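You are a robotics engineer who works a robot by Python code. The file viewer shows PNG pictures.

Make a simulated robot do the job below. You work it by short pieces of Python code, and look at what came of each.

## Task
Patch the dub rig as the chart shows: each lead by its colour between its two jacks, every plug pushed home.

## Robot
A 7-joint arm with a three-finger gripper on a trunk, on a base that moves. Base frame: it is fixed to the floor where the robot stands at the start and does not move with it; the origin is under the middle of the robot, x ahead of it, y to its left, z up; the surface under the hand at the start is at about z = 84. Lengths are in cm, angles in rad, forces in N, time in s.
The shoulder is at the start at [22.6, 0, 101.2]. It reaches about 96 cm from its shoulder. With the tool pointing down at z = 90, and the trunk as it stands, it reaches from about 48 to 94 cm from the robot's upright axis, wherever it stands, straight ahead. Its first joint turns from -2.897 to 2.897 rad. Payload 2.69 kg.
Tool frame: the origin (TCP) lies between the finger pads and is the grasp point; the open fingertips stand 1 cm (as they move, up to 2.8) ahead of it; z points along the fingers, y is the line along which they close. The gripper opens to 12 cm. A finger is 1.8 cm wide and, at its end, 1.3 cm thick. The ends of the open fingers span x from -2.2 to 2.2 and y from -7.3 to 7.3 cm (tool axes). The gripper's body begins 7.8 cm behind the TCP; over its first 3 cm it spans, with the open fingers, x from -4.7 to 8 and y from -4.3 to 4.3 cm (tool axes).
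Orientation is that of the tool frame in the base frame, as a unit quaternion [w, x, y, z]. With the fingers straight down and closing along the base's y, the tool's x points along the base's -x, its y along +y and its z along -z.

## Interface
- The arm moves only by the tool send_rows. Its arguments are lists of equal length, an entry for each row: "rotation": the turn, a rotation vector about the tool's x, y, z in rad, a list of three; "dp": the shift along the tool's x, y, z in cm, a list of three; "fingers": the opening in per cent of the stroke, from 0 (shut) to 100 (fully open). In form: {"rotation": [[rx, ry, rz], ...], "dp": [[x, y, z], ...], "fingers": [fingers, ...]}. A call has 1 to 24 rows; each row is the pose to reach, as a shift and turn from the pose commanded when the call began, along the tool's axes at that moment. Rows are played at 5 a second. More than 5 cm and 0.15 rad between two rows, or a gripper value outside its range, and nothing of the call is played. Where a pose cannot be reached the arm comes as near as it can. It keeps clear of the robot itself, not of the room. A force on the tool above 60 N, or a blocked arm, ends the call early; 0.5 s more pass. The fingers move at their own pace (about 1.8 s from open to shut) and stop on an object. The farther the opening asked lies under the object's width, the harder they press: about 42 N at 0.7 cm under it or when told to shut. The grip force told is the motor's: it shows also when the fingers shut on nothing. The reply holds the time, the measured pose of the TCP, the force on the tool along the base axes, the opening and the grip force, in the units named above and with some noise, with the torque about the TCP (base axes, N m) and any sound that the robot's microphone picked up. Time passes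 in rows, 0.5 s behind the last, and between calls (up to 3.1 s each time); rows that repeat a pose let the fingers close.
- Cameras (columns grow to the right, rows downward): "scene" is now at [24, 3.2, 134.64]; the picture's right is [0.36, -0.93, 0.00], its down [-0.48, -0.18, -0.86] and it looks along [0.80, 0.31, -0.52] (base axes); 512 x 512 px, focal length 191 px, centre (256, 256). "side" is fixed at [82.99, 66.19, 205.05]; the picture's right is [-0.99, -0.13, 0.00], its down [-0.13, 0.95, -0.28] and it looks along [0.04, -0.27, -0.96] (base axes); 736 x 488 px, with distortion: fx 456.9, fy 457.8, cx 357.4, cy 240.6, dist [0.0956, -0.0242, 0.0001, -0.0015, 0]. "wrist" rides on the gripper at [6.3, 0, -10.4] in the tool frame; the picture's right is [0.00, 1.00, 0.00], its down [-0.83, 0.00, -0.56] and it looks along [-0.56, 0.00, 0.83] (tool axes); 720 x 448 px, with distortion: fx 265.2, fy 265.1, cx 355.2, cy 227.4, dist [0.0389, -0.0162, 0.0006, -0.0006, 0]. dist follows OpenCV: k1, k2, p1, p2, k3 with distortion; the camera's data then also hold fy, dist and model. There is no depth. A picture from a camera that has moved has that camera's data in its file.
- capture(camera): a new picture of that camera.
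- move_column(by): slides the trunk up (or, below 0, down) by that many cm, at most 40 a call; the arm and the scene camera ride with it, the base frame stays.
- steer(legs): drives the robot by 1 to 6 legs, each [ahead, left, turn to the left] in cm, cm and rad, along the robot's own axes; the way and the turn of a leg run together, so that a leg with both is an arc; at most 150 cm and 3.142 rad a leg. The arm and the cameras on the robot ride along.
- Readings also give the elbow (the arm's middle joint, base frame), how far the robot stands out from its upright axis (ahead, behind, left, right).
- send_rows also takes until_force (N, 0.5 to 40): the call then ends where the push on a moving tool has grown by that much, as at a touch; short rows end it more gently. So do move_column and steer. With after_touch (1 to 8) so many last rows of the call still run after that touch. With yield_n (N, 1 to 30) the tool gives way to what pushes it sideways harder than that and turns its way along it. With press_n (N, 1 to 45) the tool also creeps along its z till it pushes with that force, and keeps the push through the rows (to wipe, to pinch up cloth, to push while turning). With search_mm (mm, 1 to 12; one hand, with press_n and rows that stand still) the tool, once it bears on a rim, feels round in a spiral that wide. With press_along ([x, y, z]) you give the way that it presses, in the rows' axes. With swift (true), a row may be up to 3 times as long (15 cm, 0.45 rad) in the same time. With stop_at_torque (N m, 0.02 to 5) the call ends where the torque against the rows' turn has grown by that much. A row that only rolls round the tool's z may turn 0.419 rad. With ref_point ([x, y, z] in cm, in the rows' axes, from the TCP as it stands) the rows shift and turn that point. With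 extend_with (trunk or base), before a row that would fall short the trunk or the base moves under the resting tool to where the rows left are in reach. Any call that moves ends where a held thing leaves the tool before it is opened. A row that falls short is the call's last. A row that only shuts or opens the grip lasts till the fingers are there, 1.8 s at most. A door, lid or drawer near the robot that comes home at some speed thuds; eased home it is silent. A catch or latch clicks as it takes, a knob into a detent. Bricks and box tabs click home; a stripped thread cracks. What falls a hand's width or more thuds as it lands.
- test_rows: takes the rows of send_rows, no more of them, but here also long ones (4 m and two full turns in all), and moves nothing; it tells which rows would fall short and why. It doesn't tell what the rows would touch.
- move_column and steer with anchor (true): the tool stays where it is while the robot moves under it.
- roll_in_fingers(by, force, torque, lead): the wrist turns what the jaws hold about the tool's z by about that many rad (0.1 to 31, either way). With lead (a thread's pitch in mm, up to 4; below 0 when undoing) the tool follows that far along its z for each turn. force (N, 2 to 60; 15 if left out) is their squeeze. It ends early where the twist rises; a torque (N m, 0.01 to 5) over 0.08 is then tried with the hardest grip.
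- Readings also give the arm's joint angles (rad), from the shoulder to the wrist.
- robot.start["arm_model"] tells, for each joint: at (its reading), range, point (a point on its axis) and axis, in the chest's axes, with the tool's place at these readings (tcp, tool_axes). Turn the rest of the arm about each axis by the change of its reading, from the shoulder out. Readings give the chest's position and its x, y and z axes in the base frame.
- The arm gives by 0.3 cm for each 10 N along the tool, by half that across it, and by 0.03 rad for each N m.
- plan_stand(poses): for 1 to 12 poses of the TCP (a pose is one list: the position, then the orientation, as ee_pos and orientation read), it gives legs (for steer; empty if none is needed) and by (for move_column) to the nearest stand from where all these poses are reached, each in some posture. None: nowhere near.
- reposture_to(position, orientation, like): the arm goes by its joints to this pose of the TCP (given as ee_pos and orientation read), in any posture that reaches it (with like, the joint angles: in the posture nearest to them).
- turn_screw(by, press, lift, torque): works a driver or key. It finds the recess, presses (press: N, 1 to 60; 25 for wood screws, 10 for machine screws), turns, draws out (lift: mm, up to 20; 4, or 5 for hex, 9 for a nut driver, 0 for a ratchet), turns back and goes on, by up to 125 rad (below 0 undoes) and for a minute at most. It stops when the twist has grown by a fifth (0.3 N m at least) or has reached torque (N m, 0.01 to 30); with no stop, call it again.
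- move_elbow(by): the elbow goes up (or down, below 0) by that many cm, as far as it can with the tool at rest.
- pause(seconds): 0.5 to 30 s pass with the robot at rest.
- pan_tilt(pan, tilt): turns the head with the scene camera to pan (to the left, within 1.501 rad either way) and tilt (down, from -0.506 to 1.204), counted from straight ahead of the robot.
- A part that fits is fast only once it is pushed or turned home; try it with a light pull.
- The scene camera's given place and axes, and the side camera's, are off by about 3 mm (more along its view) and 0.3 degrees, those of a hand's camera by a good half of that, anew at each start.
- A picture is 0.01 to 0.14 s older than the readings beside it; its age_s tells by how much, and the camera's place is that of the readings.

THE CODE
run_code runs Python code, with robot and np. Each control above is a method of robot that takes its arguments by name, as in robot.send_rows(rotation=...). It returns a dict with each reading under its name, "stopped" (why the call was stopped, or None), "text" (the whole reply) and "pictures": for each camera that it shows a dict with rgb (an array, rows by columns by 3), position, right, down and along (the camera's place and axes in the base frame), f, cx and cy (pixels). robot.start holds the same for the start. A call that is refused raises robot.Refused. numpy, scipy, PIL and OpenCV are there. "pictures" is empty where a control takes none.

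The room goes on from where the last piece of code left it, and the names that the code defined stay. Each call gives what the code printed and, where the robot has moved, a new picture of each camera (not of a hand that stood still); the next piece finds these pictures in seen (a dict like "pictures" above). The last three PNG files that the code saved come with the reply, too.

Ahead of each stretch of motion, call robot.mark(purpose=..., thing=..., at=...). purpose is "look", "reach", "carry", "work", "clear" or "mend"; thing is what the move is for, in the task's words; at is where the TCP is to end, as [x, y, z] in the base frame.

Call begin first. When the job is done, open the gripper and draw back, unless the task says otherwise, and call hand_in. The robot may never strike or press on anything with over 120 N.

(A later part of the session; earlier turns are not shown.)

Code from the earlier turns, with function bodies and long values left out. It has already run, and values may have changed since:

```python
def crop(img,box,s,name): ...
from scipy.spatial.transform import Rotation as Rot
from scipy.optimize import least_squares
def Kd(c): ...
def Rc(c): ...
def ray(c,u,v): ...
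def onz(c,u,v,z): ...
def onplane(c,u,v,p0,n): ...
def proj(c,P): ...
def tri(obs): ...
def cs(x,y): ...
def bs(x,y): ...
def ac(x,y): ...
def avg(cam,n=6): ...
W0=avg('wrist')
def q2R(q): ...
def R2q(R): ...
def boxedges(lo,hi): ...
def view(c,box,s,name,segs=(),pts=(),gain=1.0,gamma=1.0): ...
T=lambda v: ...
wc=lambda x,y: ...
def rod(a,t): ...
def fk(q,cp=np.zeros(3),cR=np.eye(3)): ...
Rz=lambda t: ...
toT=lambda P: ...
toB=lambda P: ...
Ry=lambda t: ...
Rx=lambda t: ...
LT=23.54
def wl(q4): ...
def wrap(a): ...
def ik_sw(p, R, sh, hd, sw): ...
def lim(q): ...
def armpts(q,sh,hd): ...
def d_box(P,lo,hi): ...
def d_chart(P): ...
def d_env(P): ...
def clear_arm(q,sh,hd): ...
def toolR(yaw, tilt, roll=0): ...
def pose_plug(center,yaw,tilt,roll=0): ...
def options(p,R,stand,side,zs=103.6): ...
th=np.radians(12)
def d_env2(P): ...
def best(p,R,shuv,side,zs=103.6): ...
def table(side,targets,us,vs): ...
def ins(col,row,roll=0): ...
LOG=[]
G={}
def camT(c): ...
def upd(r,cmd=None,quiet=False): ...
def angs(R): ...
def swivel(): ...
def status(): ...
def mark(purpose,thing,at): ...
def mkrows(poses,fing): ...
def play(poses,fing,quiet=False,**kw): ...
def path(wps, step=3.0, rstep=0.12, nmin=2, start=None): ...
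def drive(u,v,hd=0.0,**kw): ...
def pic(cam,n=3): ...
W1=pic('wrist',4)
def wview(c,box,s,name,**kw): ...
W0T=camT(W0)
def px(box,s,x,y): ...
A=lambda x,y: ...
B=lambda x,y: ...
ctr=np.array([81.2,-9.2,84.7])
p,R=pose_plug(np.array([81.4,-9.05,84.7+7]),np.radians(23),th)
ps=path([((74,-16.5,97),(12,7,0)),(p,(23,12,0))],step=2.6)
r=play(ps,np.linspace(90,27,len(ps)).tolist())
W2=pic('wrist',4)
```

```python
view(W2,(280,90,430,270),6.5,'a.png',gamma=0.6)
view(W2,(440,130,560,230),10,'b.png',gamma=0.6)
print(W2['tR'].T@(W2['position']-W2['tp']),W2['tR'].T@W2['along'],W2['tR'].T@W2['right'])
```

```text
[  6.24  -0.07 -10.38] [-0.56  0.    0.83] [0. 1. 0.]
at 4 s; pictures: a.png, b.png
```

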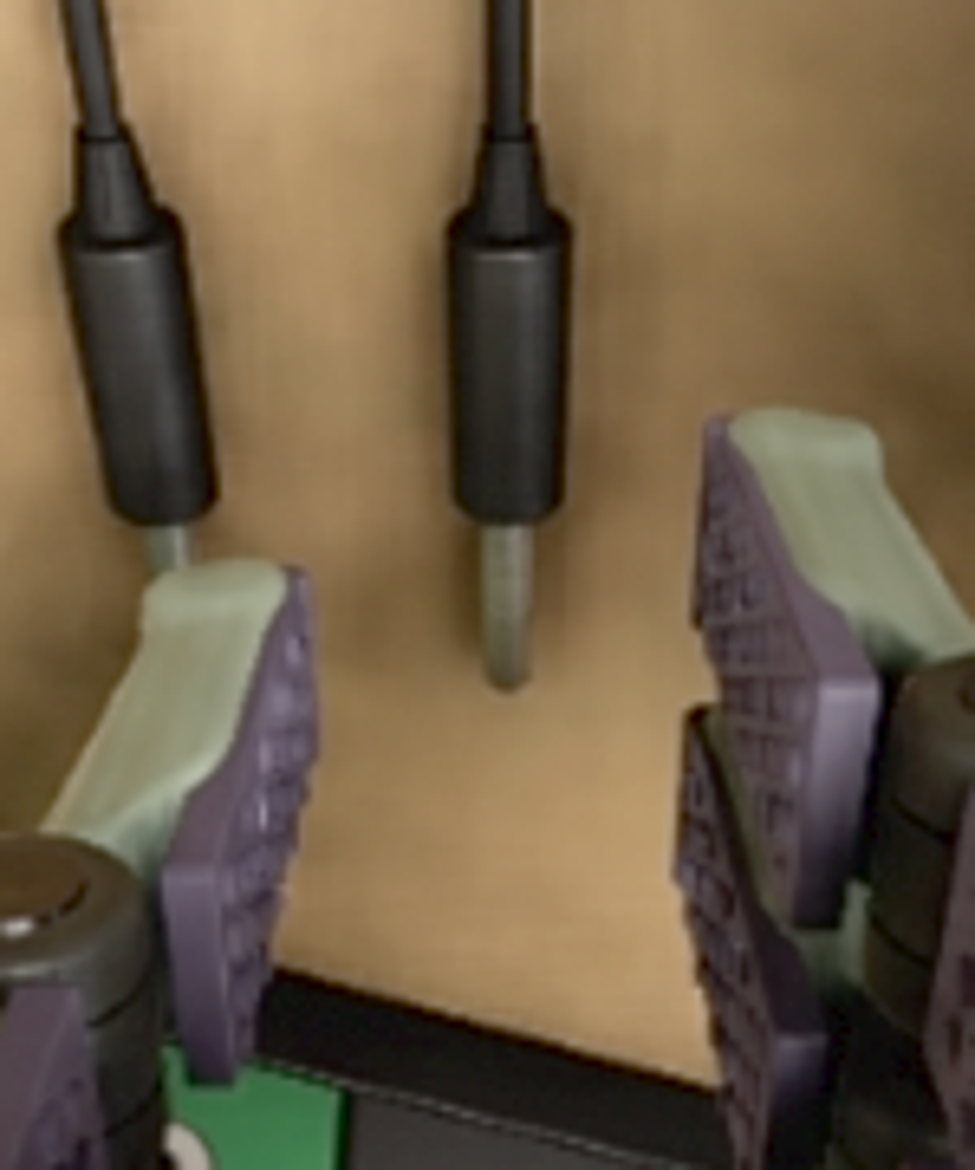

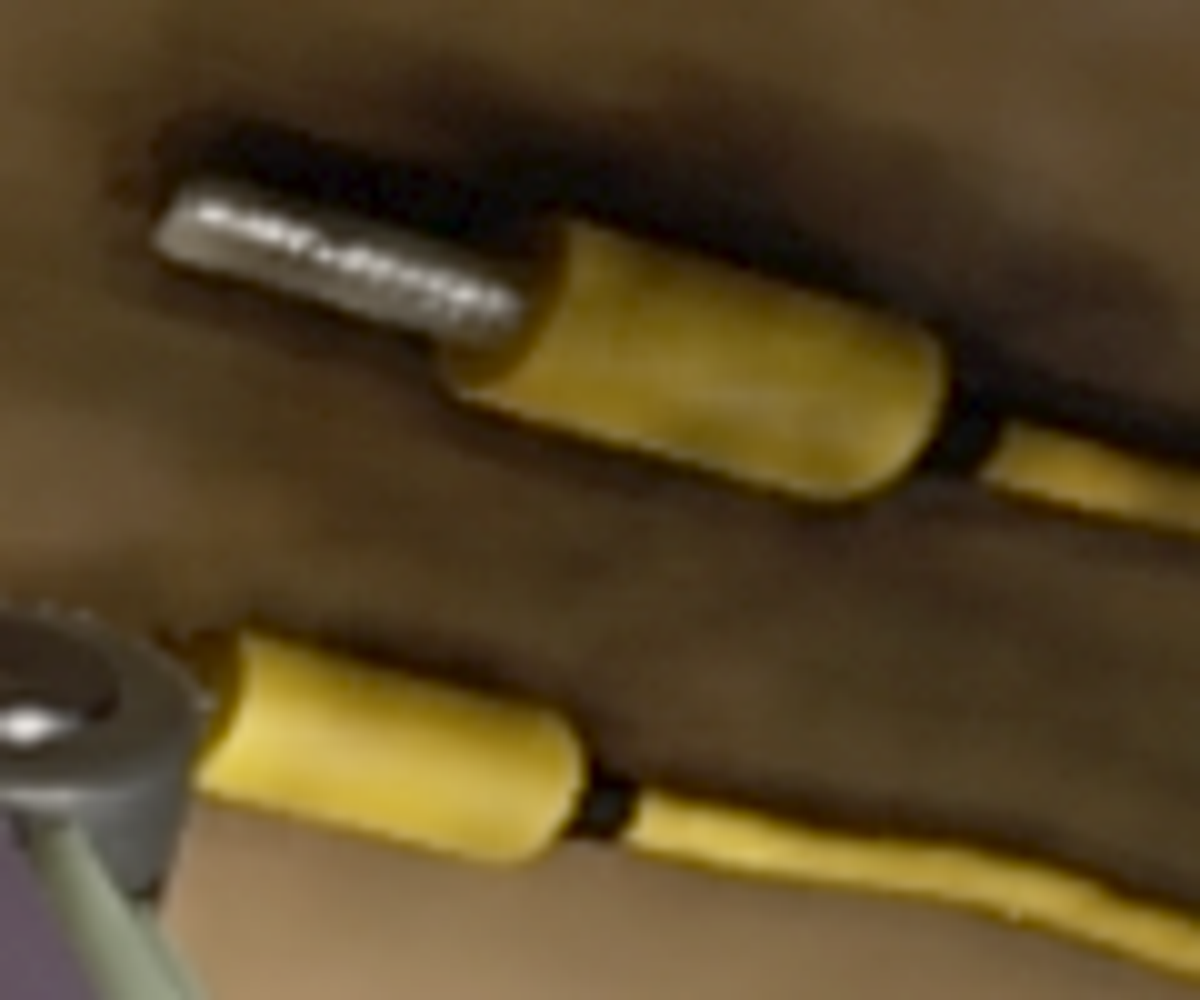

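```python
A2=lambda x,y:px((280,90),6.5,x,y)
for n,a,b in [('tip2',(786,640),(506,672)),('front2',(742,480),(509,492)),('rear2',(672,255),(510,222)),('relief2',(650,180),(509,130))]:
    P,e=tri([(W1,*A(*a)),(W2,*A2(*b))]);print(n,P,e)
print('rear1',tri([(W1,*A(288,378)),(W2,*A2(120,222))]))
P=tri([(W1,*A(672,255)),(W2,*A2(510,222))])[0]
print('barrel width',np.linalg.norm(onz(W2,*A2(448,300),P[2])-onz(W2,*A2(571,300),P[2])),'pin',np.linalg.norm(onz(W2,*A2(481,600),P[2])-onz(W2,*A2(533,600),P[2])),'cable',np.linalg.norm(onz(W2,*A2(488,50),P[2])-onz(W2,*A2(531,50),P[2])))
B2=lambda x,y:px((440,130),10,x,y)
ys=[onz(W2,*B2(*xy),P[2]) for xy in [(178,213),(503,310),(890,410),(1000,455)]];print(np.array(ys),np.linalg.norm(np.diff(ys,axis=0),axis=1))
def toolcam(c):
    d=dict(c);R=c['tR'];d.update(position=R.T@(c['position']-c['tp']),right=R.T@c['right'],down=R.T@c['down'],along=R.T@c['along']);return d
Wt2=toolcam(W2)
for n,xy,x in [('thumb tip a',(308,568),.87),('thumb tip b',(319,745),-.87),('f1 tip a',(704,420),2.15),('f1 tip b',(693,622),.4),('f2 tip a',(686,712),-.4),('f2 tip b',(674,872),-2.15),('thumb root a',(228,868),.87),('f1 root a',(822,683),2.15)]:
    print(n,onplane(Wt2,*A2(*xy),(x,0,0),np.array([1,0,0.])))
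f2=lambda x,y:(720-x/2-.5,448-y/2-.5)
f1=lambda x,y:px((320,230),3.2,1280-x,697-y)
print('b1',tri([(W1,*f1(234,324)),(W2,*f2(382,249))]))
print('b5',tri([(W1,*f1(748,327)),(W2,*f2(722,331))]))
for n,xy in dict(b1=(382,249),b5=(722,331),b7=(959,386),b8=(1107,420),m8=(1247,210)).items(): print(n,onplane(W2,*f2(*xy),(93.6,0,0),np.array([1,0,0.])))
print('rig foot',tri([(W1,*f1(1222,413)),(W2,*f2(1178,525))]))
```

```text
tip2 [86.93 -6.5  83.8 ] [0.07, 0.07]
front2 [84.23 -7.64 83.95] [0.08, 0.08]
rear2 [81.26 -8.92 83.59] [0.08, 0.08]
relief2 [80.41 -9.28 83.36] [0.06, 0.06]
rear1 (array([ 82.91, -12.9 ,  83.74]), [0.07, 0.07])
barrel width 1.4208470030029772 pin 0.6930953842988505 cable 0.44669873520539094
[[80.16 -0.84 83.59]
 [79.85  2.11 83.59]
 [79.36  5.71 83.59]
 [79.34  6.91 83.59]] [2.97 3.63 1.2 ]
thumb tip a [ 0.87 -1.5   2.29]
thumb tip b [-0.87 -1.53  2.6 ]
f1 tip a [2.15 1.48 2.01]
f1 tip b [0.4  1.55 2.35]
f2 tip a [-0.4   1.55  2.33]
f2 tip b [-2.15  1.58  2.6 ]
thumb root a [ 0.87 -1.57 -2.05]
f1 root a [ 2.15  1.67 -2.22]
b1 (array([93.54, 18.46, 88.29]), [0.01, 0.01])
b5 (array([95.93, -2.45, 86.71]), [0.06, 0.06])
b1 [93.6  18.54 88.26]
b5 [93.6  -3.43 88.29]
b7 [ 93.6  -14.39  88.31]
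b8 [ 93.6  -19.88  88.32]
m8 [ 93.6  -19.82  96.36]
rig foot (array([ 94.27, -24.83,  83.36]), [0.03, 0.03])
at 4 s; pictures: none, as the robot has not moved
```

```python
def shiftcam(c,d):
    c=dict(c);c['position']=c['position']+c['tR']@np.array(d);return c
Wc=shiftcam(W2,(0.13,-0.07,0))
zt=83.25
fr=onz(Wc,*A2(509,492),zt+.7);tp=onz(Wc,*A2(506,672),zt+.7);re=onz(Wc,*A2(510,222),zt+.7);print(tp,fr,re)
d=(tp-re)/np.linalg.norm(tp-re);yaw=np.degrees(np.arctan2(d[1],d[0]));print(yaw,np.linalg.norm(tp-re))
ctr=(tp+re)/2-d*(5.85-3.25);print(ctr)
ZB=2.47;TH=11
pg,Rg=pose_plug(ctr,np.radians(yaw),np.radians(TH));print(pg)
ps=path([(pg+[0,0,1.3],(yaw,TH,0))],step=1.6)
ps+=[(pg+[0,0,1.3-0.11*k],Rg) for k in range(1,17)]
print(len(ps))
r=play(ps,27,until_force=2.0);print(r['text'])
W3=pic('wrist',4)
view(W3,(270,120,450,330),5,'a.png',gamma=0.6)
```

```text
[86.66 -6.62 83.95] [84.07 -7.7  83.95] [80.96 -9.04 83.95]
23.047601091124235 6.198515376350703
[81.42 -8.85 83.95]
[80.98 -9.03 86.37]
22
t=8.7 stop=stopped in row 13: the force on the tool changed by as much as was asked; the commanded pose now lies on the row's line, as far along as the tool got p=[80.85 -9.17 87.12] ang=[23.   10.97 -0.17] err=[0. 0. 0.] w=3.21 gf=0.0 F=[-0.37 -0.56  0.1 ] M=[0.   0.01 0.02]
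   q=[ 0.93  1.72 -1.41  2.04 -1.49  1.5  -2.42] sw=-87 E=[ 58.11 -41.55 107.27] W=[ 76.75 -10.71 110.47] sh=[ 34.31 -14.98 101.27] hd=-0.004 clr=2.9
    {"joints allow a turn about the tool's z of": [5.411, -0.524], 'stopped in row 13': "the force on the tool changed by as much as was asked; the commanded pose now lies on the row's line, as far along as the tool got"}
time_s: 8.7
ee_pos: [81.37, 0.49, 87.12]
orientation: [0.092, -0.256, 0.962, 0.026]
wrist_force: [-0.3, -0.6, 0.1]
ft_torque: [0.0, 0.01, 0.02]
width: 3.21
grasp_force: 0.0
joint angles: [0.934, 1.723, -1.414, 2.042, -1.489, 1.496, -2.419]
elbow: [62.47, -34.29, 106.86]
joints allow a turn about the tool's z of: [5.411, -0.524]
trunk travel left (down, up): [-58.9, 2.5]
robot x, y, heading: [13.4, -13.39, 0.115]
stands out: [72.4, 30.6, 30.6, 32.9]
chest position: [25.91, -11.95, 101.27]
chest axes: [[0.9934, 0.1146, 0.0], [-0.1146, 0.9934, 0.0], [0.0, 0.0, 1.0]]
head pan, tilt: [0.365, 0.545]
stopped in row 13: the force on the tool changed by as much as was asked; the commanded pose now lies on the row's line, as far along as the tool got
at 9 s; pictures: scene, wrist, side, a.png
```

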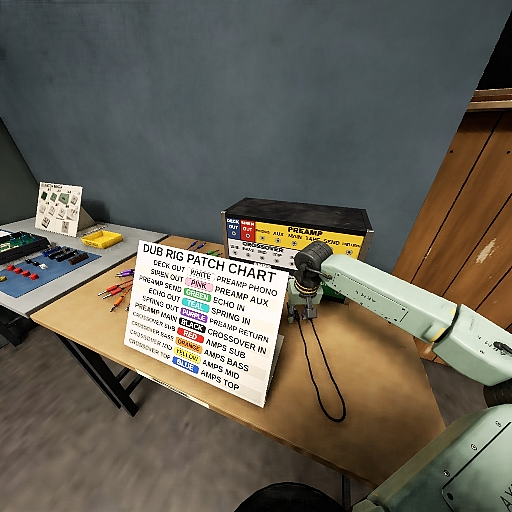

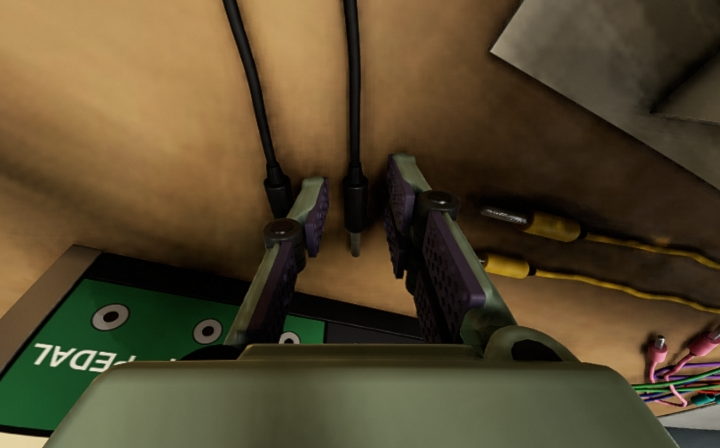

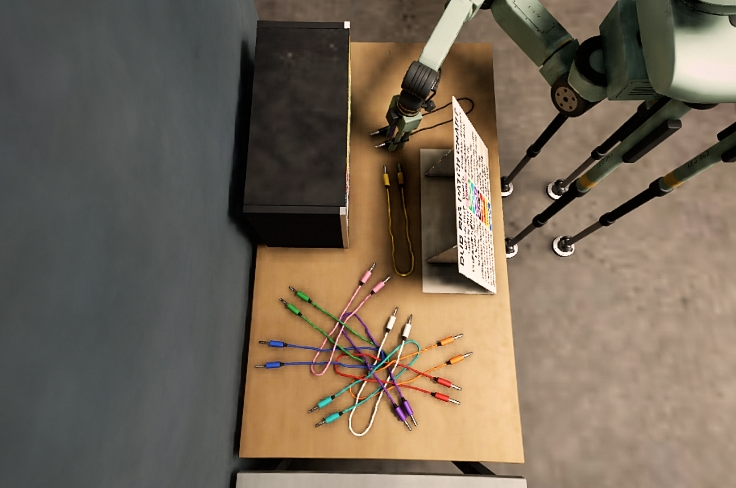

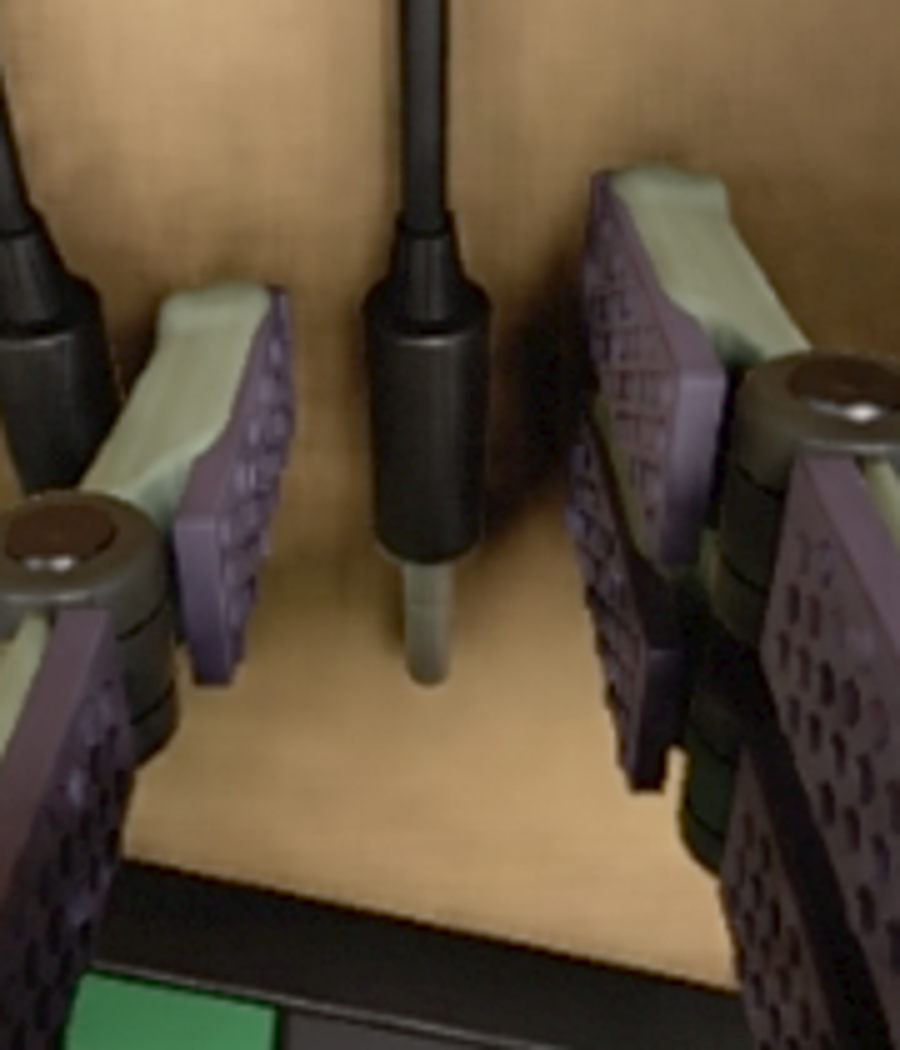

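```python
A3=lambda x,y:px((270,120),5,x,y)
for n,a,b,c in [('tip2',(786,640),(506,672),(428,668)),('front2',(742,480),(509,492),(429,530)),('rear2',(672,255),(510,222),(427,311)),('relief2',(650,180),(509,130),(426,222))]:
    print(n,tri([(W2,*A2(*b)),(W3,*A3(*c))]),tri([(W1,*A(*a)),(W2,*A2(*b)),(W3,*A3(*c))]))
S1=pic('side',4);C2=pic('scene',4)
view(S1,(360,30,500,190),7,'a.png',gamma=0.7)
view(C2,(260,225,360,345),9,'b.png',gamma=0.7)
view(W3,(470,190,600,290),9,'c.png',gamma=0.6)
```

```text
tip2 (array([86.27, -6.78, 84.67]), [0.06, 0.06]) (array([86.66, -6.65, 84.19]), [0.11, 0.1, 0.11])
front2 (array([83.64, -7.89, 84.91]), [0.06, 0.06]) (array([84.12, -7.72, 84.21]), [0.11, 0.11, 0.13])
rear2 (array([80.56, -9.23, 85.21]), [0.07, 0.07]) (array([81.3 , -8.93, 83.72]), [0.11, 0.15, 0.2])
relief2 (array([79.9 , -9.52, 84.74]), [0.07, 0.07]) (array([80.48, -9.28, 83.41]), [0.07, 0.12, 0.16])
at 9 s; pictures: a.png, b.png, c.png
```

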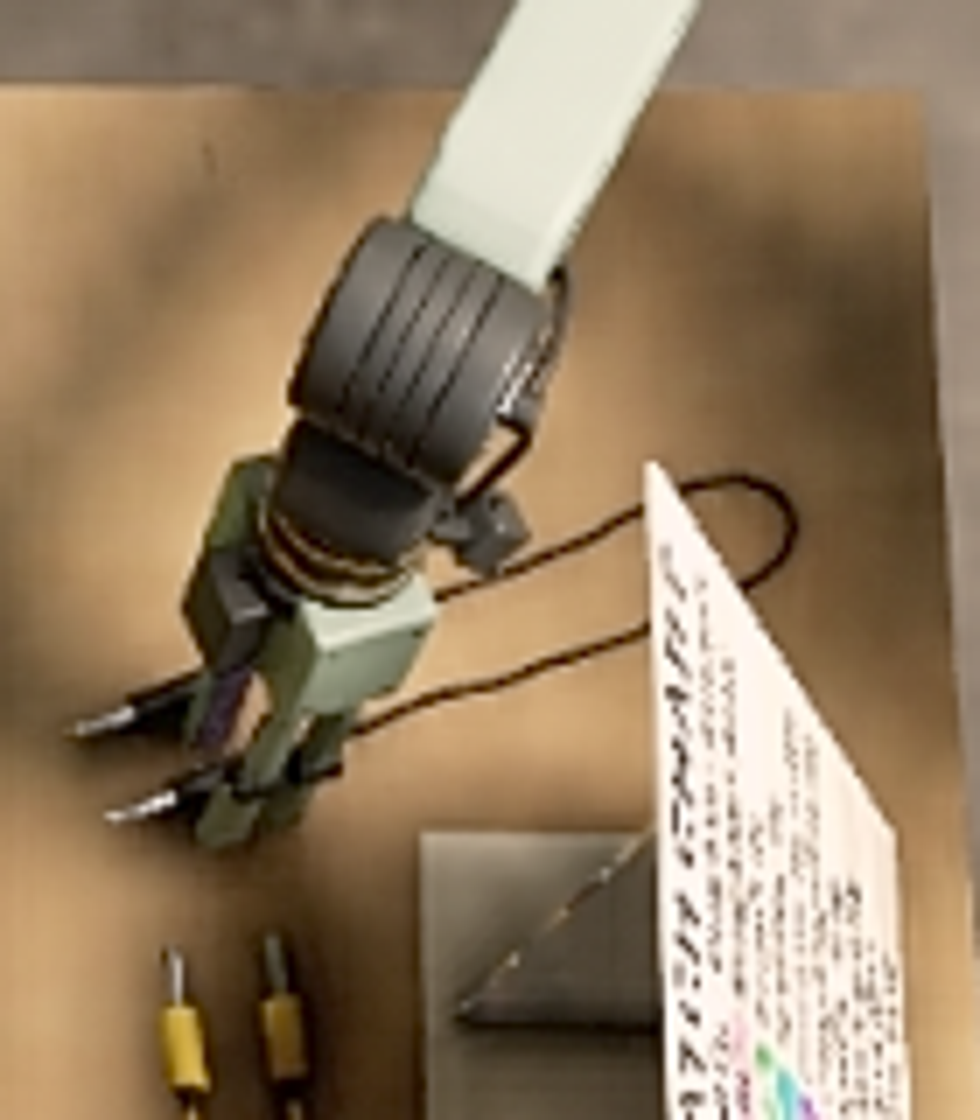

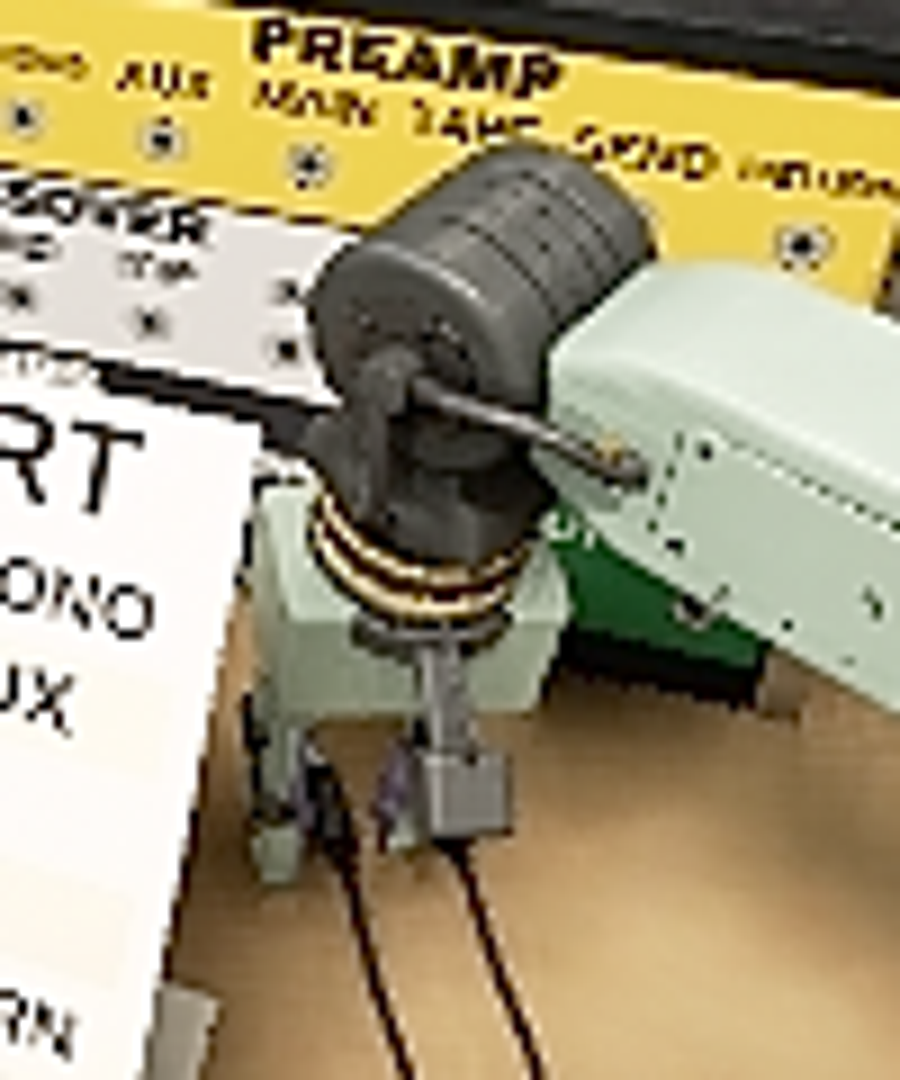

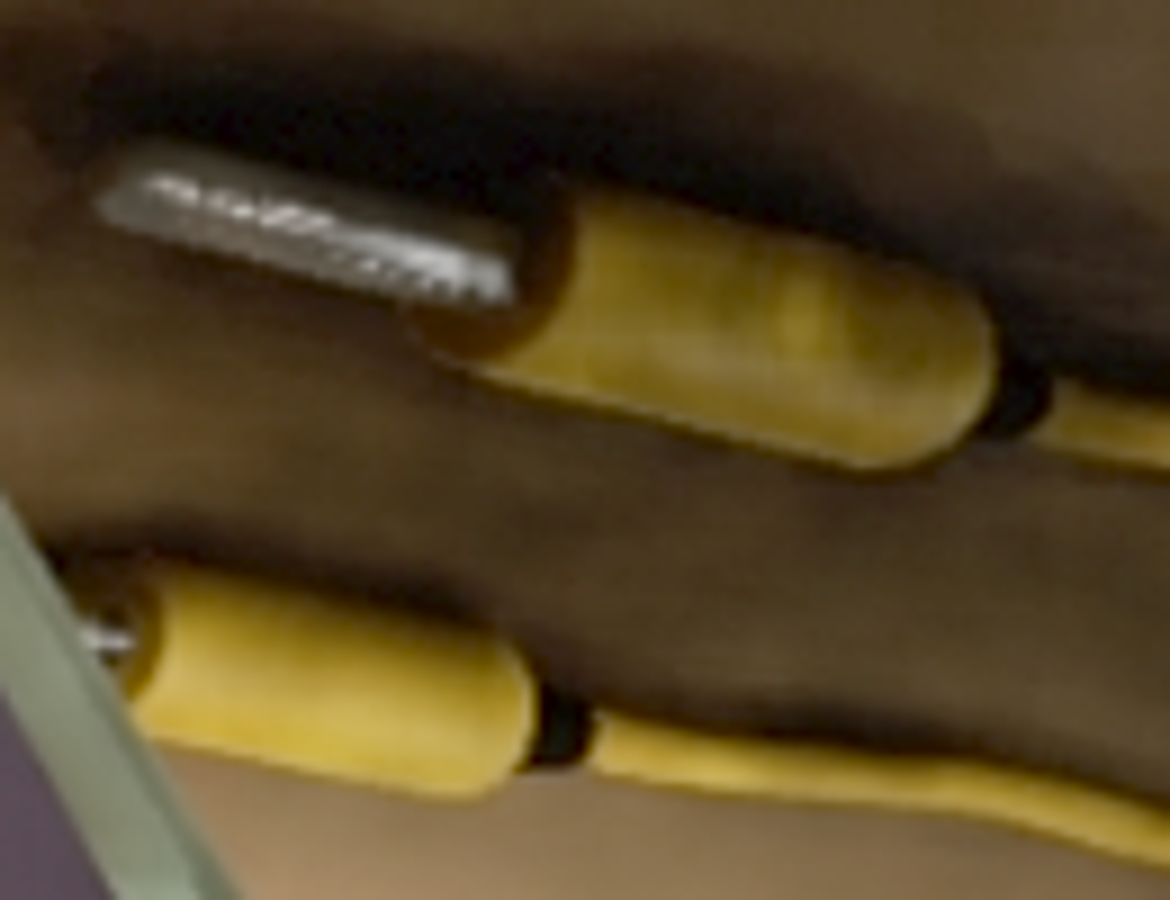

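```python
for i in range(5):
    r=robot.capture(camera='wrist');c=r['pictures']['wrist'];print(np.round(c['position'],3).tolist(),np.round(c['along'],4).tolist(),c['age_s'],list(r.keys()))
for c in (W1,W2,W3):
    t=toolcam(c);print(np.round(t['position'],3).tolist(),np.round(t['along'],4).tolist(),np.round(t['right'],4).tolist())
for L in LOG:
    E,W,R,p=armpts(L['q'],L['sh'],L['hd']);print(L['p'],p,p-L['p'],Rot.from_matrix(L['R'].T@R).as_rotvec()*57.3)
view(W3,(0,0,720,448),2,'a.png',gamma=0.6)
view(W2,(0,0,720,448),2,'b.png',gamma=0.6)
view(W1,(0,0,720,448),2,'c.png',gamma=0.6)
```

```text
[74.44, -3.53, 96.28] [0.6078, 0.3532, -0.7112] 0.034 ['stopped', 'text', 'taken', 'pictures']
[74.44, -3.53, 96.28] [0.6078, 0.3532, -0.7112] 0.034 ['stopped', 'text', 'taken', 'pictures']
[74.44, -3.53, 96.28] [0.6078, 0.3532, -0.7112] 0.034 ['stopped', 'text', 'taken', 'pictures']
[74.44, -3.53, 96.28] [0.6078, 0.3532, -0.7112] 0.034 ['stopped', 'text', 'taken', 'pictures']
[74.44, -3.53, 96.28] [0.6078, 0.3532, -0.7112] 0.034 ['stopped', 'text', 'taken', 'pictures']
[6.282, -0.095, -10.49] [-0.5559, 0.0039, 0.8312] [0.0057, 1.0, -0.001]
[6.24, -0.074, -10.379] [-0.5551, 0.0017, 0.8318] [0.004, 1.0, 0.0006]
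[6.122, -0.015, -10.517] [-0.5548, 0.0021, 0.832] [0.004, 1.0, -0.0]
[ 52.12 -13.12  99.98] [ 52.26 -13.02  99.98] [ 0.14  0.1  -0.  ] [ 0.03 -0.01 -0.12]
[ 65.2  -22.05  99.93] [ 65.1  -21.91 100.12] [-0.11  0.13  0.19] [-0.08 -0.01 -0.06]
[80.98 -9.11 93.63] [80.93 -9.07 93.79] [-0.05  0.04  0.16] [ 0.01  0.04 -0.17]
[80.85 -9.17 87.12] [80.85 -8.96 87.36] [-0.    0.22  0.24] [0.13 0.06 0.  ]
at 9 s; pictures: a.png, b.png, c.png
```

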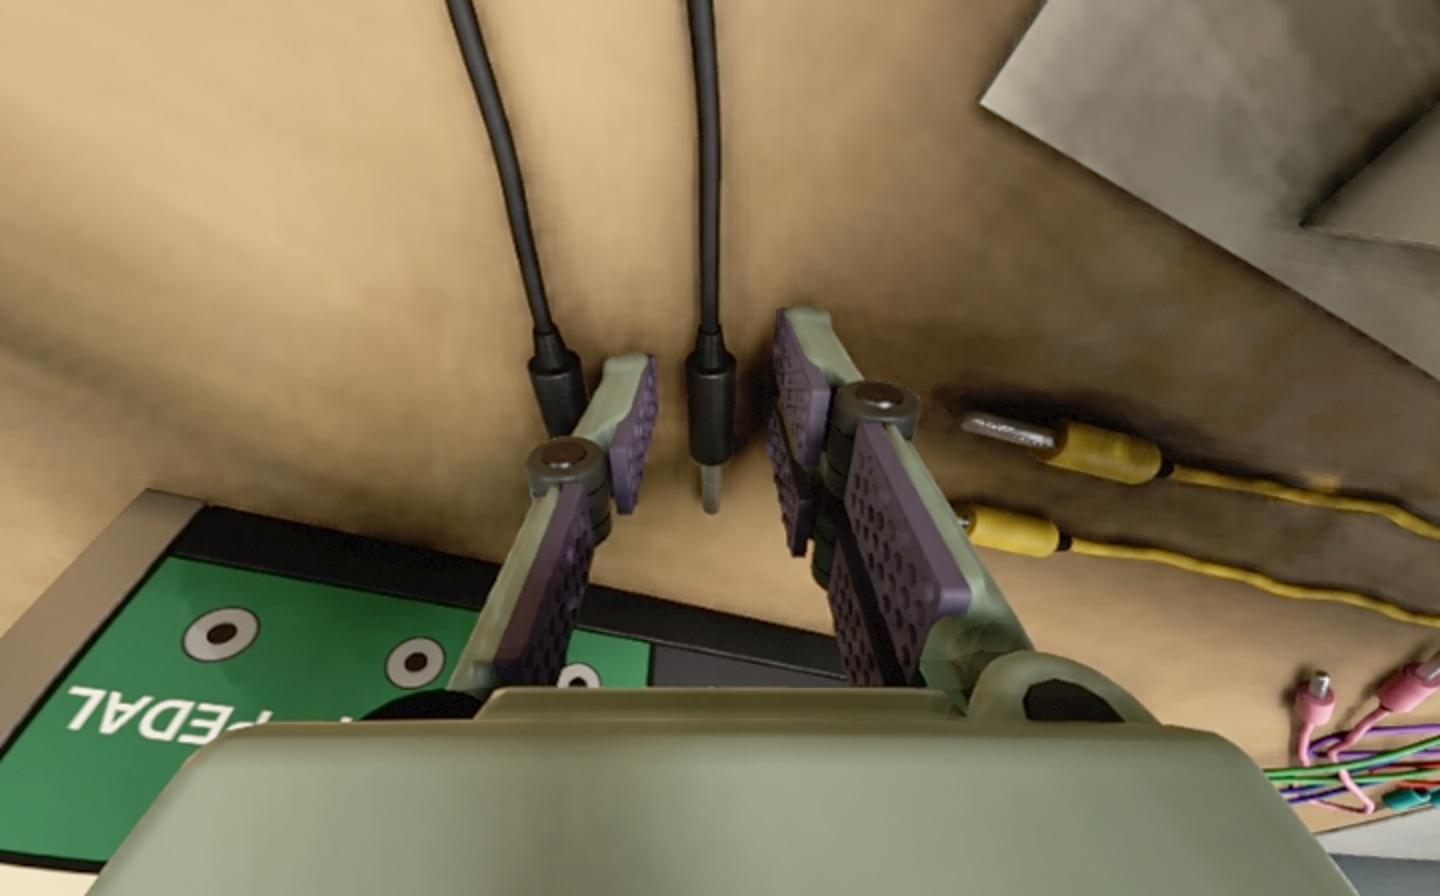

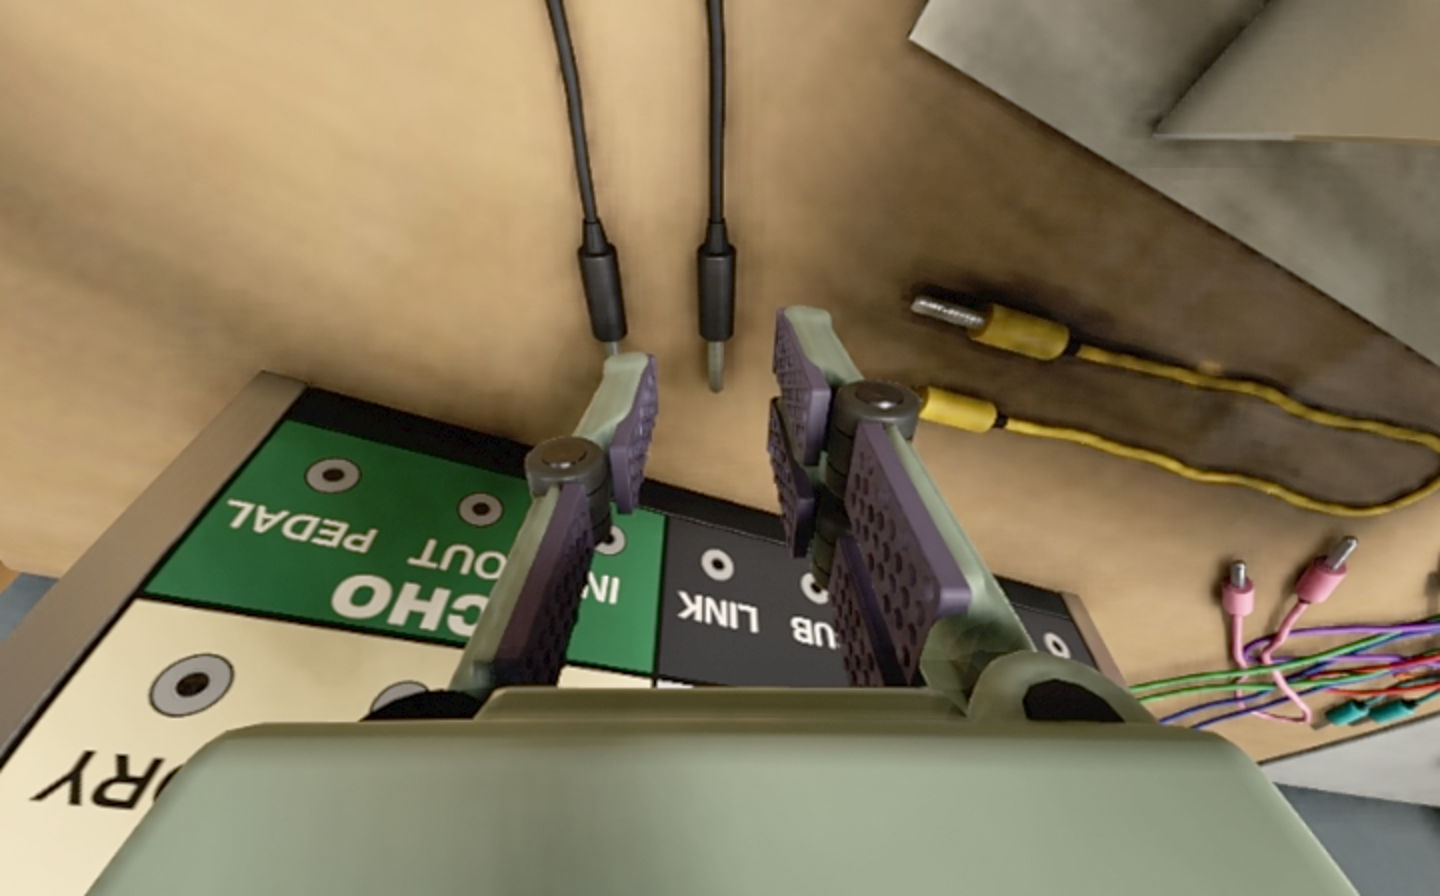

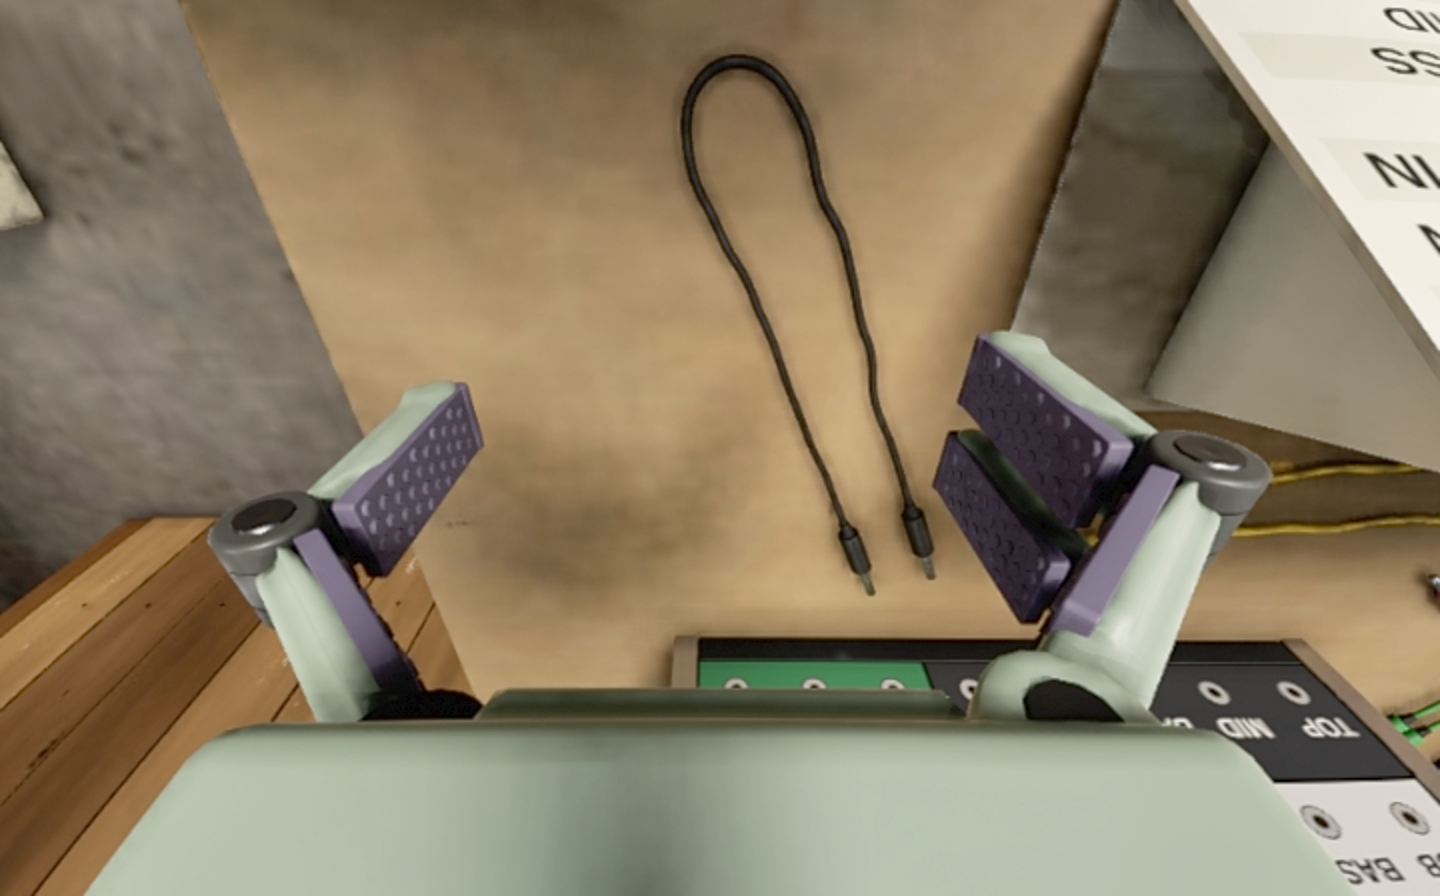

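```python
h=lambda x,y:(x/2-.5,y/2-.5)
cams={'W0':W0T,'W1':W1,'W2':W2,'W3':W3}
obs={'footR':{'W1':h(676,636),'W2':h(264,371),'W3':h(148,489)},
'footR2':{'W1':h(698,637),'W2':h(306,384),'W3':h(208,502)},
'greenR':{'W1':h(698,660),'W2':h(288,420),'W3':h(167,556)},
'greenL':{'W1':h(921,662),'W2':h(667,517),'W3':h(651,644)},
'b8':{'W2':h(332,475),'W3':h(220,633)},'b7':{'W2':h(480,509),'W3':h(415,662)},
'stand':{'W2':h(909,38),'W3':h(979,102),'W0':wc(792,331)},
'gusset':{'W1':h(1146,394),'W2':h(1155,133),'W3':h(1303,224)},
'footL':{'W1':h(1301,640),'W2':h(1077,593)},'b1':{'W1':h(1294,692),'W2':h(1057,646)},
'tip2':{'W0':B(756,595),'W1':A(786,640),'W2':A2(506,672),'W3':A3(428,668)},
'rear2':{'W0':B(566,340),'W1':A(672,255),'W2':A2(510,222),'W3':A3(427,311)},
'ytip':{'W2':B2(178,213),'W3':px((470,190),9,125,180)},'yfront':{'W2':B2(503,310),'W3':px((470,190),9,490,268)},
'spot':{'W2':h(1210,368),'W3':h(1322,482)}}
for n,o in obs.items():
    print(n,tri([(cams[k],*v) for k,v in o.items()]), tri([(cams[k],*o[k]) for k in('W2','W3')])[0] if 'W3' in o else '')
def adj(c,x):
    R=Rc(c).T;R2=R@Rot.from_rotvec(x[3:6]).as_matrix();d=dict(c);d.update(position=c['position']+R@x[:3],right=R2[:,0],down=R2[:,1],along=R2[:,2]);return d
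names=list(obs)
def res(x,cams=cams):
    cc={k:adj(c,x[:6]) for k,c in cams.items()};out=[x[:3]/0.12*0.5,x[3:6]/0.002*0.5]
    for i,n in enumerate(names):
        for k,uv in obs[n].items(): out.append(proj(cc[k],x[6+3*i:9+3*i])-uv)
    return np.concatenate(out)
x0=np.r_[np.zeros(6),np.concatenate([tri([(cams[k],*v) for k,v in obs[n].items()])[0] for n in names])]
s=least_squares(res,x0,loss='soft_l1',f_scale=.5);print(np.round(s.x[:6],4).tolist(),np.sqrt(np.mean(s.fun[6:]**2)),np.sqrt(np.mean(res(x0)[6:]**2)))
for i,n in enumerate(names): print(n,s.x[6+3*i:9+3*i])
print(s.fun[6:].reshape(-1,2).T)
```

```text
footR (array([ 94.2 , -24.8 ,  83.42]), [0.1, 0.09, 0.14]) [ 93.43 -24.29  84.06]
footR2 (array([ 94.19, -23.08,  83.49]), [0.07, 0.03, 0.1]) [ 93.8  -22.86  83.82]
greenR (array([ 94.41, -22.98,  85.52]), [0.2, 0.15, 0.21]) [ 93.44 -22.42  86.26]
greenL (array([94.19, -6.17, 85.73]), [0.2, 0.16, 0.13]) [93.83 -6.21 86.04]
b8 (array([ 93.59, -19.95,  88.28]), [0.03, 0.03]) [ 93.59 -19.95  88.28]
b7 (array([ 93.6 , -14.48,  88.27]), [0.04, 0.04]) [ 93.6  -14.48  88.27]
stand (array([73.67, -6.36, 83.39]), [0.12, 0.09, 0.19]) [73.69 -6.14 83.1 ]
gusset (array([72.64,  2.02, 83.77]), [0.07, 0.05, 0.04]) [72.64  2.1  83.74]
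footL (array([93.47, 22.86, 83.85]), [0.08, 0.08]) 
b1 (array([93.93, 19.01, 87.96]), [0.01, 0.01]) 
tip2 (array([86.84, -6.6 , 83.93]), [0.22, 0.03, 0.12, 0.19]) [86.27 -6.78 84.67]
rear2 (array([81.26, -9.01, 83.74]), [0.22, 0.06, 0.17, 0.25]) [80.56 -9.23 85.21]
ytip (array([79.88, -1.41, 84.48]), [0.04, 0.04]) [79.88 -1.41 84.48]
yfront (array([79.64,  1.54, 84.32]), [0.03, 0.03]) [79.64  1.54 84.32]
spot (array([77.88, 12.88, 83.45]), [0.02, 0.02]) [77.88 12.88 83.45]
[0.1586, -0.0873, -0.2941, -0.0085, -0.0009, -0.0091] 0.5876907651749987 1.10390334633059
footR [ 93.79 -24.47  84.15]
footR2 [ 93.95 -22.86  84.06]
greenR [ 93.87 -22.65  86.34]
greenL [93.8  -6.1  86.27]
b8 [ 93.5  -19.86  88.64]
b7 [ 93.51 -14.37  88.6 ]
stand [73.51 -6.35 83.73]
gusset [72.42  1.99 83.93]
footL [93.82 24.07 83.52]
b1 [94.04 19.8  87.92]
tip2 [86.46 -6.55 84.52]
rear2 [80.92 -8.99 84.32]
ytip [79.68 -1.36 84.64]
yfront [79.41  1.57 84.49]
spot [77.58 12.78 83.64]
[[ 0.63 -1.17  0.25 -0.01  0.41 -0.33  1.   -2.62  0.31  0.58 -1.29  0.25 -0.42  0.3  -0.44  0.31 -0.53  0.28 -0.03 -0.3   0.04  0.06 -0.16  0.07  0.    0.
  -0.32  0.15 -0.43  0.46  0.02  0.24 -1.11  0.4  -0.16  0.12  0.01 -0.01  0.18 -0.15]
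 [ 0.06  0.15 -0.19 -0.18  0.45 -0.21  0.93 -0.05 -0.23  0.75 -0.17 -0.2  -0.26  0.2  -0.14  0.11 -0.29  0.28 -0.26 -0.24  0.    0.13 -0.61  0.77  0.01 -0.01
   0.62 -0.05  0.45 -0.66  0.16  0.41  0.48 -2.76  0.08 -0.06 -0.01  0.01 -0.2   0.16]]
at 9 s; pictures: none, as the robot has not moved
```

```python
p,R=G['pc'].copy(),G['Rc'].copy()
ps=[(p+[0,0,-0.08*k],R) for k in range(1,13)]
r=play(ps,27,until_force=4.0)
W4=pic('wrist',2);t=toolcam(W4);print(t['position'],W4['position']-W3['position'])
```

```text
t=10.1 stop=stopped in row 4: the force on the tool changed by as much as was asked; the commanded pose now lies on the row's line, as far along as the tool got p=[80.84 -9.16 87.12] ang=[23.   10.97 -0.17] err=[0. 0. 0.] w=3.21 gf=0.1 F=[-0.23 -0.27  0.4 ] M=[ 0.02  0.02 -0.02]
   q=[ 0.93  1.72 -1.41  2.04 -1.49  1.5  -2.42] sw=-87 E=[ 58.12 -41.55 107.27] W=[ 76.7  -10.68 110.46] sh=[ 34.32 -14.98 101.27] hd=-0.004 clr=2.8
    {"joints allow a turn about the tool's z of": [5.411, -0.524], 'stopped in row 4': "the force on the tool changed by as much as was asked; the commanded pose now lies on the row's line, as far along as the tool got"}
[  6.13  -0.02 -10.52] [-0.01  0.    0.  ]
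at 10 s; pictures: scene, wrist, side
```

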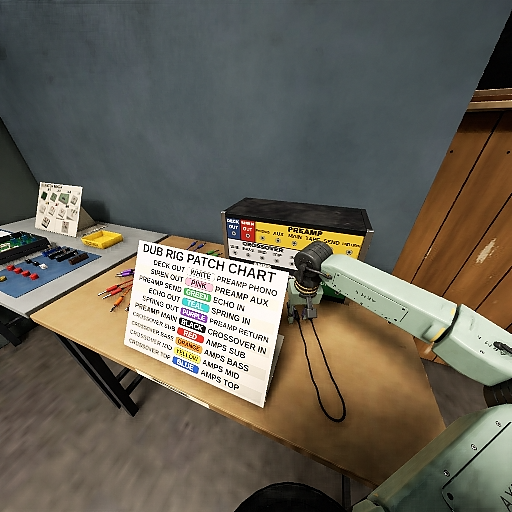

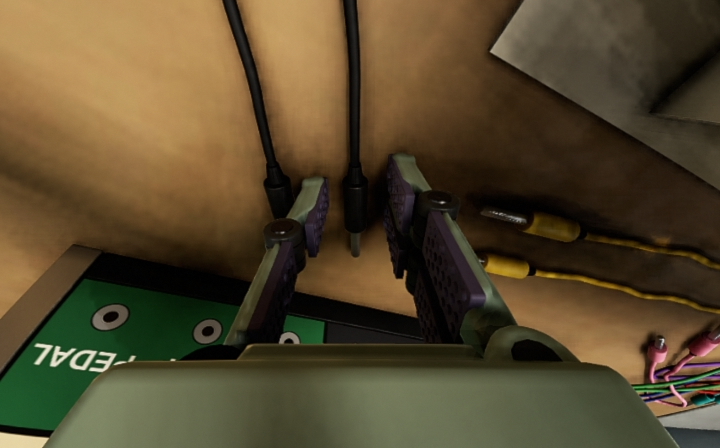

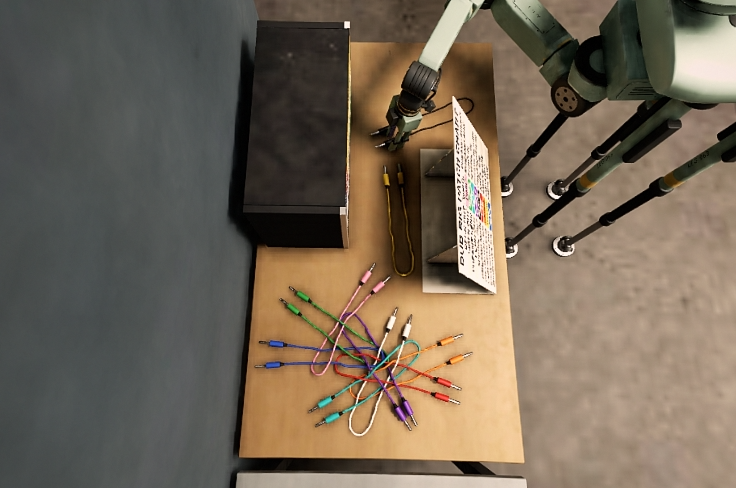

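```python
al=np.array([-0.5552,0.0,0.8317]);rt=np.array([0,1.,0]);dn=np.cross(al,rt)
MR=np.array([rt,dn,al]).T@Rot.from_rotvec([0,-0.0057,0]).as_matrix()
def mkmount(pos,MR):
    d={k:W0[k] for k in('f','fy','cx','cy','dist')};d.update(position=np.array(pos,float),right=MR[:,0],down=MR[:,1],along=MR[:,2]);return d
for pos in [(6.3,0,-10.4),(6.42,0,-10.4),(6.42,0,-10.55)]:
    MT=mkmount(pos,MR);print(pos,proj(MT,[0,0,2.5]))
    n=G['R'].T@np.array([0,0,1.]);corner=np.array([2.2,1.6,2.75])
    pts=[onplane(MT,*A3(*xy),corner+0.68*n,n) for xy in [(428,668),(429,530),(427,311),(426,222)]]
    print(np.array(pts),np.linalg.norm(np.diff(pts,axis=0),axis=1),'width',np.linalg.norm(onplane(MT,*A3(366,330),corner+0.68*n,n)-onplane(MT,*A3(489,330),corner+0.68*n,n)))
    for nn,xy in [('thumb tip a',(308,568)),('thumb tip b',(319,745)),('f1 tip a',(704,420)),('f1 tip b',(693,622)),('f2 tip a',(686,712)),('f2 tip b',(674,872))]:
        print('  ',nn,onplane(MT,*A2(*xy),(0,0,2.75),np.array([0,0,1.])),end='')
    print()
    for nn,uv in [('thumb tip a',wc(382,137)),('thumb tip b',wc(399,203)),('f1 tip a',wc(944,85)),('f1 tip b',wc(922,156)),('f2 tip a',wc(911,190)),('f2 tip b',wc(895,246))]:
        print('  ',nn,onplane(MT,*uv,(0,0,1.0),np.array([0,0,1.])),end='')
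    print()
```

```text
(6.3, 0, -10.4) [356.71 191.56]
[[-5.02 -0.11  3.45]
 [-2.48 -0.09  2.96]
 [ 0.63 -0.09  2.36]
 [ 1.66 -0.1   2.16]] [2.59 3.17 1.05] width 1.2905170333993468
   thumb tip a [ 0.73 -1.58  2.75]   thumb tip b [-0.9  -1.58  2.75]   f1 tip a [1.95 1.56 2.75]   f1 tip b [0.25 1.58 2.75]   f2 tip a [-0.58  1.57  2.75]   f2 tip b [-2.21  1.56  2.75]
   thumb tip a [ 0.71 -5.83  1.  ]   thumb tip b [-0.96 -5.88  1.  ]   f1 tip a [1.86 5.87 1.  ]   f1 tip b [0.25 5.85 1.  ]   f2 tip a [-0.62  5.82  1.  ]   f2 tip b [-2.2   5.82  1.  ]
(6.42, 0, -10.4) [356.71 193.58]
[[-4.88 -0.11  3.42]
 [-2.34 -0.08  2.93]
 [ 0.76 -0.09  2.33]
 [ 1.79 -0.1   2.13]] [2.58 3.17 1.04] width 1.2879420719769614
   thumb tip a [ 0.85 -1.58  2.75]   thumb tip b [-0.78 -1.58  2.75]   f1 tip a [2.07 1.56 2.75]   f1 tip b [0.37 1.58 2.75]   f2 tip a [-0.46  1.57  2.75]   f2 tip b [-2.09  1.56  2.75]
   thumb tip a [ 0.83 -5.83  1.  ]   thumb tip b [-0.84 -5.88  1.  ]   f1 tip a [1.98 5.87 1.  ]   f1 tip b [0.37 5.85 1.  ]   f2 tip a [-0.5   5.82  1.  ]   f2 tip b [-2.08  5.82  1.  ]
(6.42, 0, -10.55) [356.71 192.34]
[[-5.02 -0.11  3.45]
 [-2.46 -0.09  2.95]
 [ 0.69 -0.09  2.34]
 [ 1.73 -0.1   2.14]] [2.62 3.21 1.06] width 1.304547001325916
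   thumb tip a [ 0.79 -1.59  2.75]   thumb tip b [-0.86 -1.6   2.75]   f1 tip a [2.02 1.58 2.75]   f1 tip b [0.3  1.6  2.75]   f2 tip a [-0.54  1.59  2.75]   f2 tip b [-2.19  1.58  2.75]
   thumb tip a [ 0.76 -5.91  1.  ]   thumb tip b [-0.94 -5.95  1.  ]   f1 tip a [1.93 5.95 1.  ]   f1 tip b [0.29 5.92 1.  ]   f2 tip a [-0.59  5.9   1.  ]   f2 tip b [-2.19  5.9   1.  ]
at 10 s; pictures: none, as the robot has not moved
```

```python
MT=mkmount((6.47,0,-10.55),MR)
X=np.array([1.,0,0])
for n,uv,x in [('open f',h(1210,457),2.25),('open t',h(263,516),0.95),('3.2 f',h(880,397),2.25),('3.2 t',h(564,455),0.95),('base f',h(1072,716),2.25),('base t',h(430,735),0.95)]:
    print(n,onplane(MT,*uv,(x,0,0),X))
S1p=S1;T=lambda v:G['p']+G['R']@np.array(v)
segs=[(T(a),T(b),(255,0,0)) for a,b in boxedges((-4.7,-1.4,-12.3),(-2.2,1.4,-8.6))]+[(T(a),T(b),(0,255,255)) for a,b in boxedges((-2.2,-4.3,-12.5),(2.2,4.3,-8.3))]+[(T(a),T(b),(255,255,0)) for a,b in boxedges((-2.2,1.6,-2),(2.2,2.9,2.75))]
view(S1,(375,75,445,160),13,'a.png',segs,gamma=0.55)
view(S1,(375,75,445,160),13,'b.png',gamma=0.55)
```

```text
open f [ 2.25  6.91 -4.25]
open t [ 0.95 -7.14 -3.99]
3.2 f [ 2.25  2.83 -2.42]
3.2 t [ 0.95 -2.82 -2.25]
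base f [ 2.25  2.92 -8.05]
base t [ 0.95 -2.96 -7.51]
at 10 s; pictures: a.png, b.png
```

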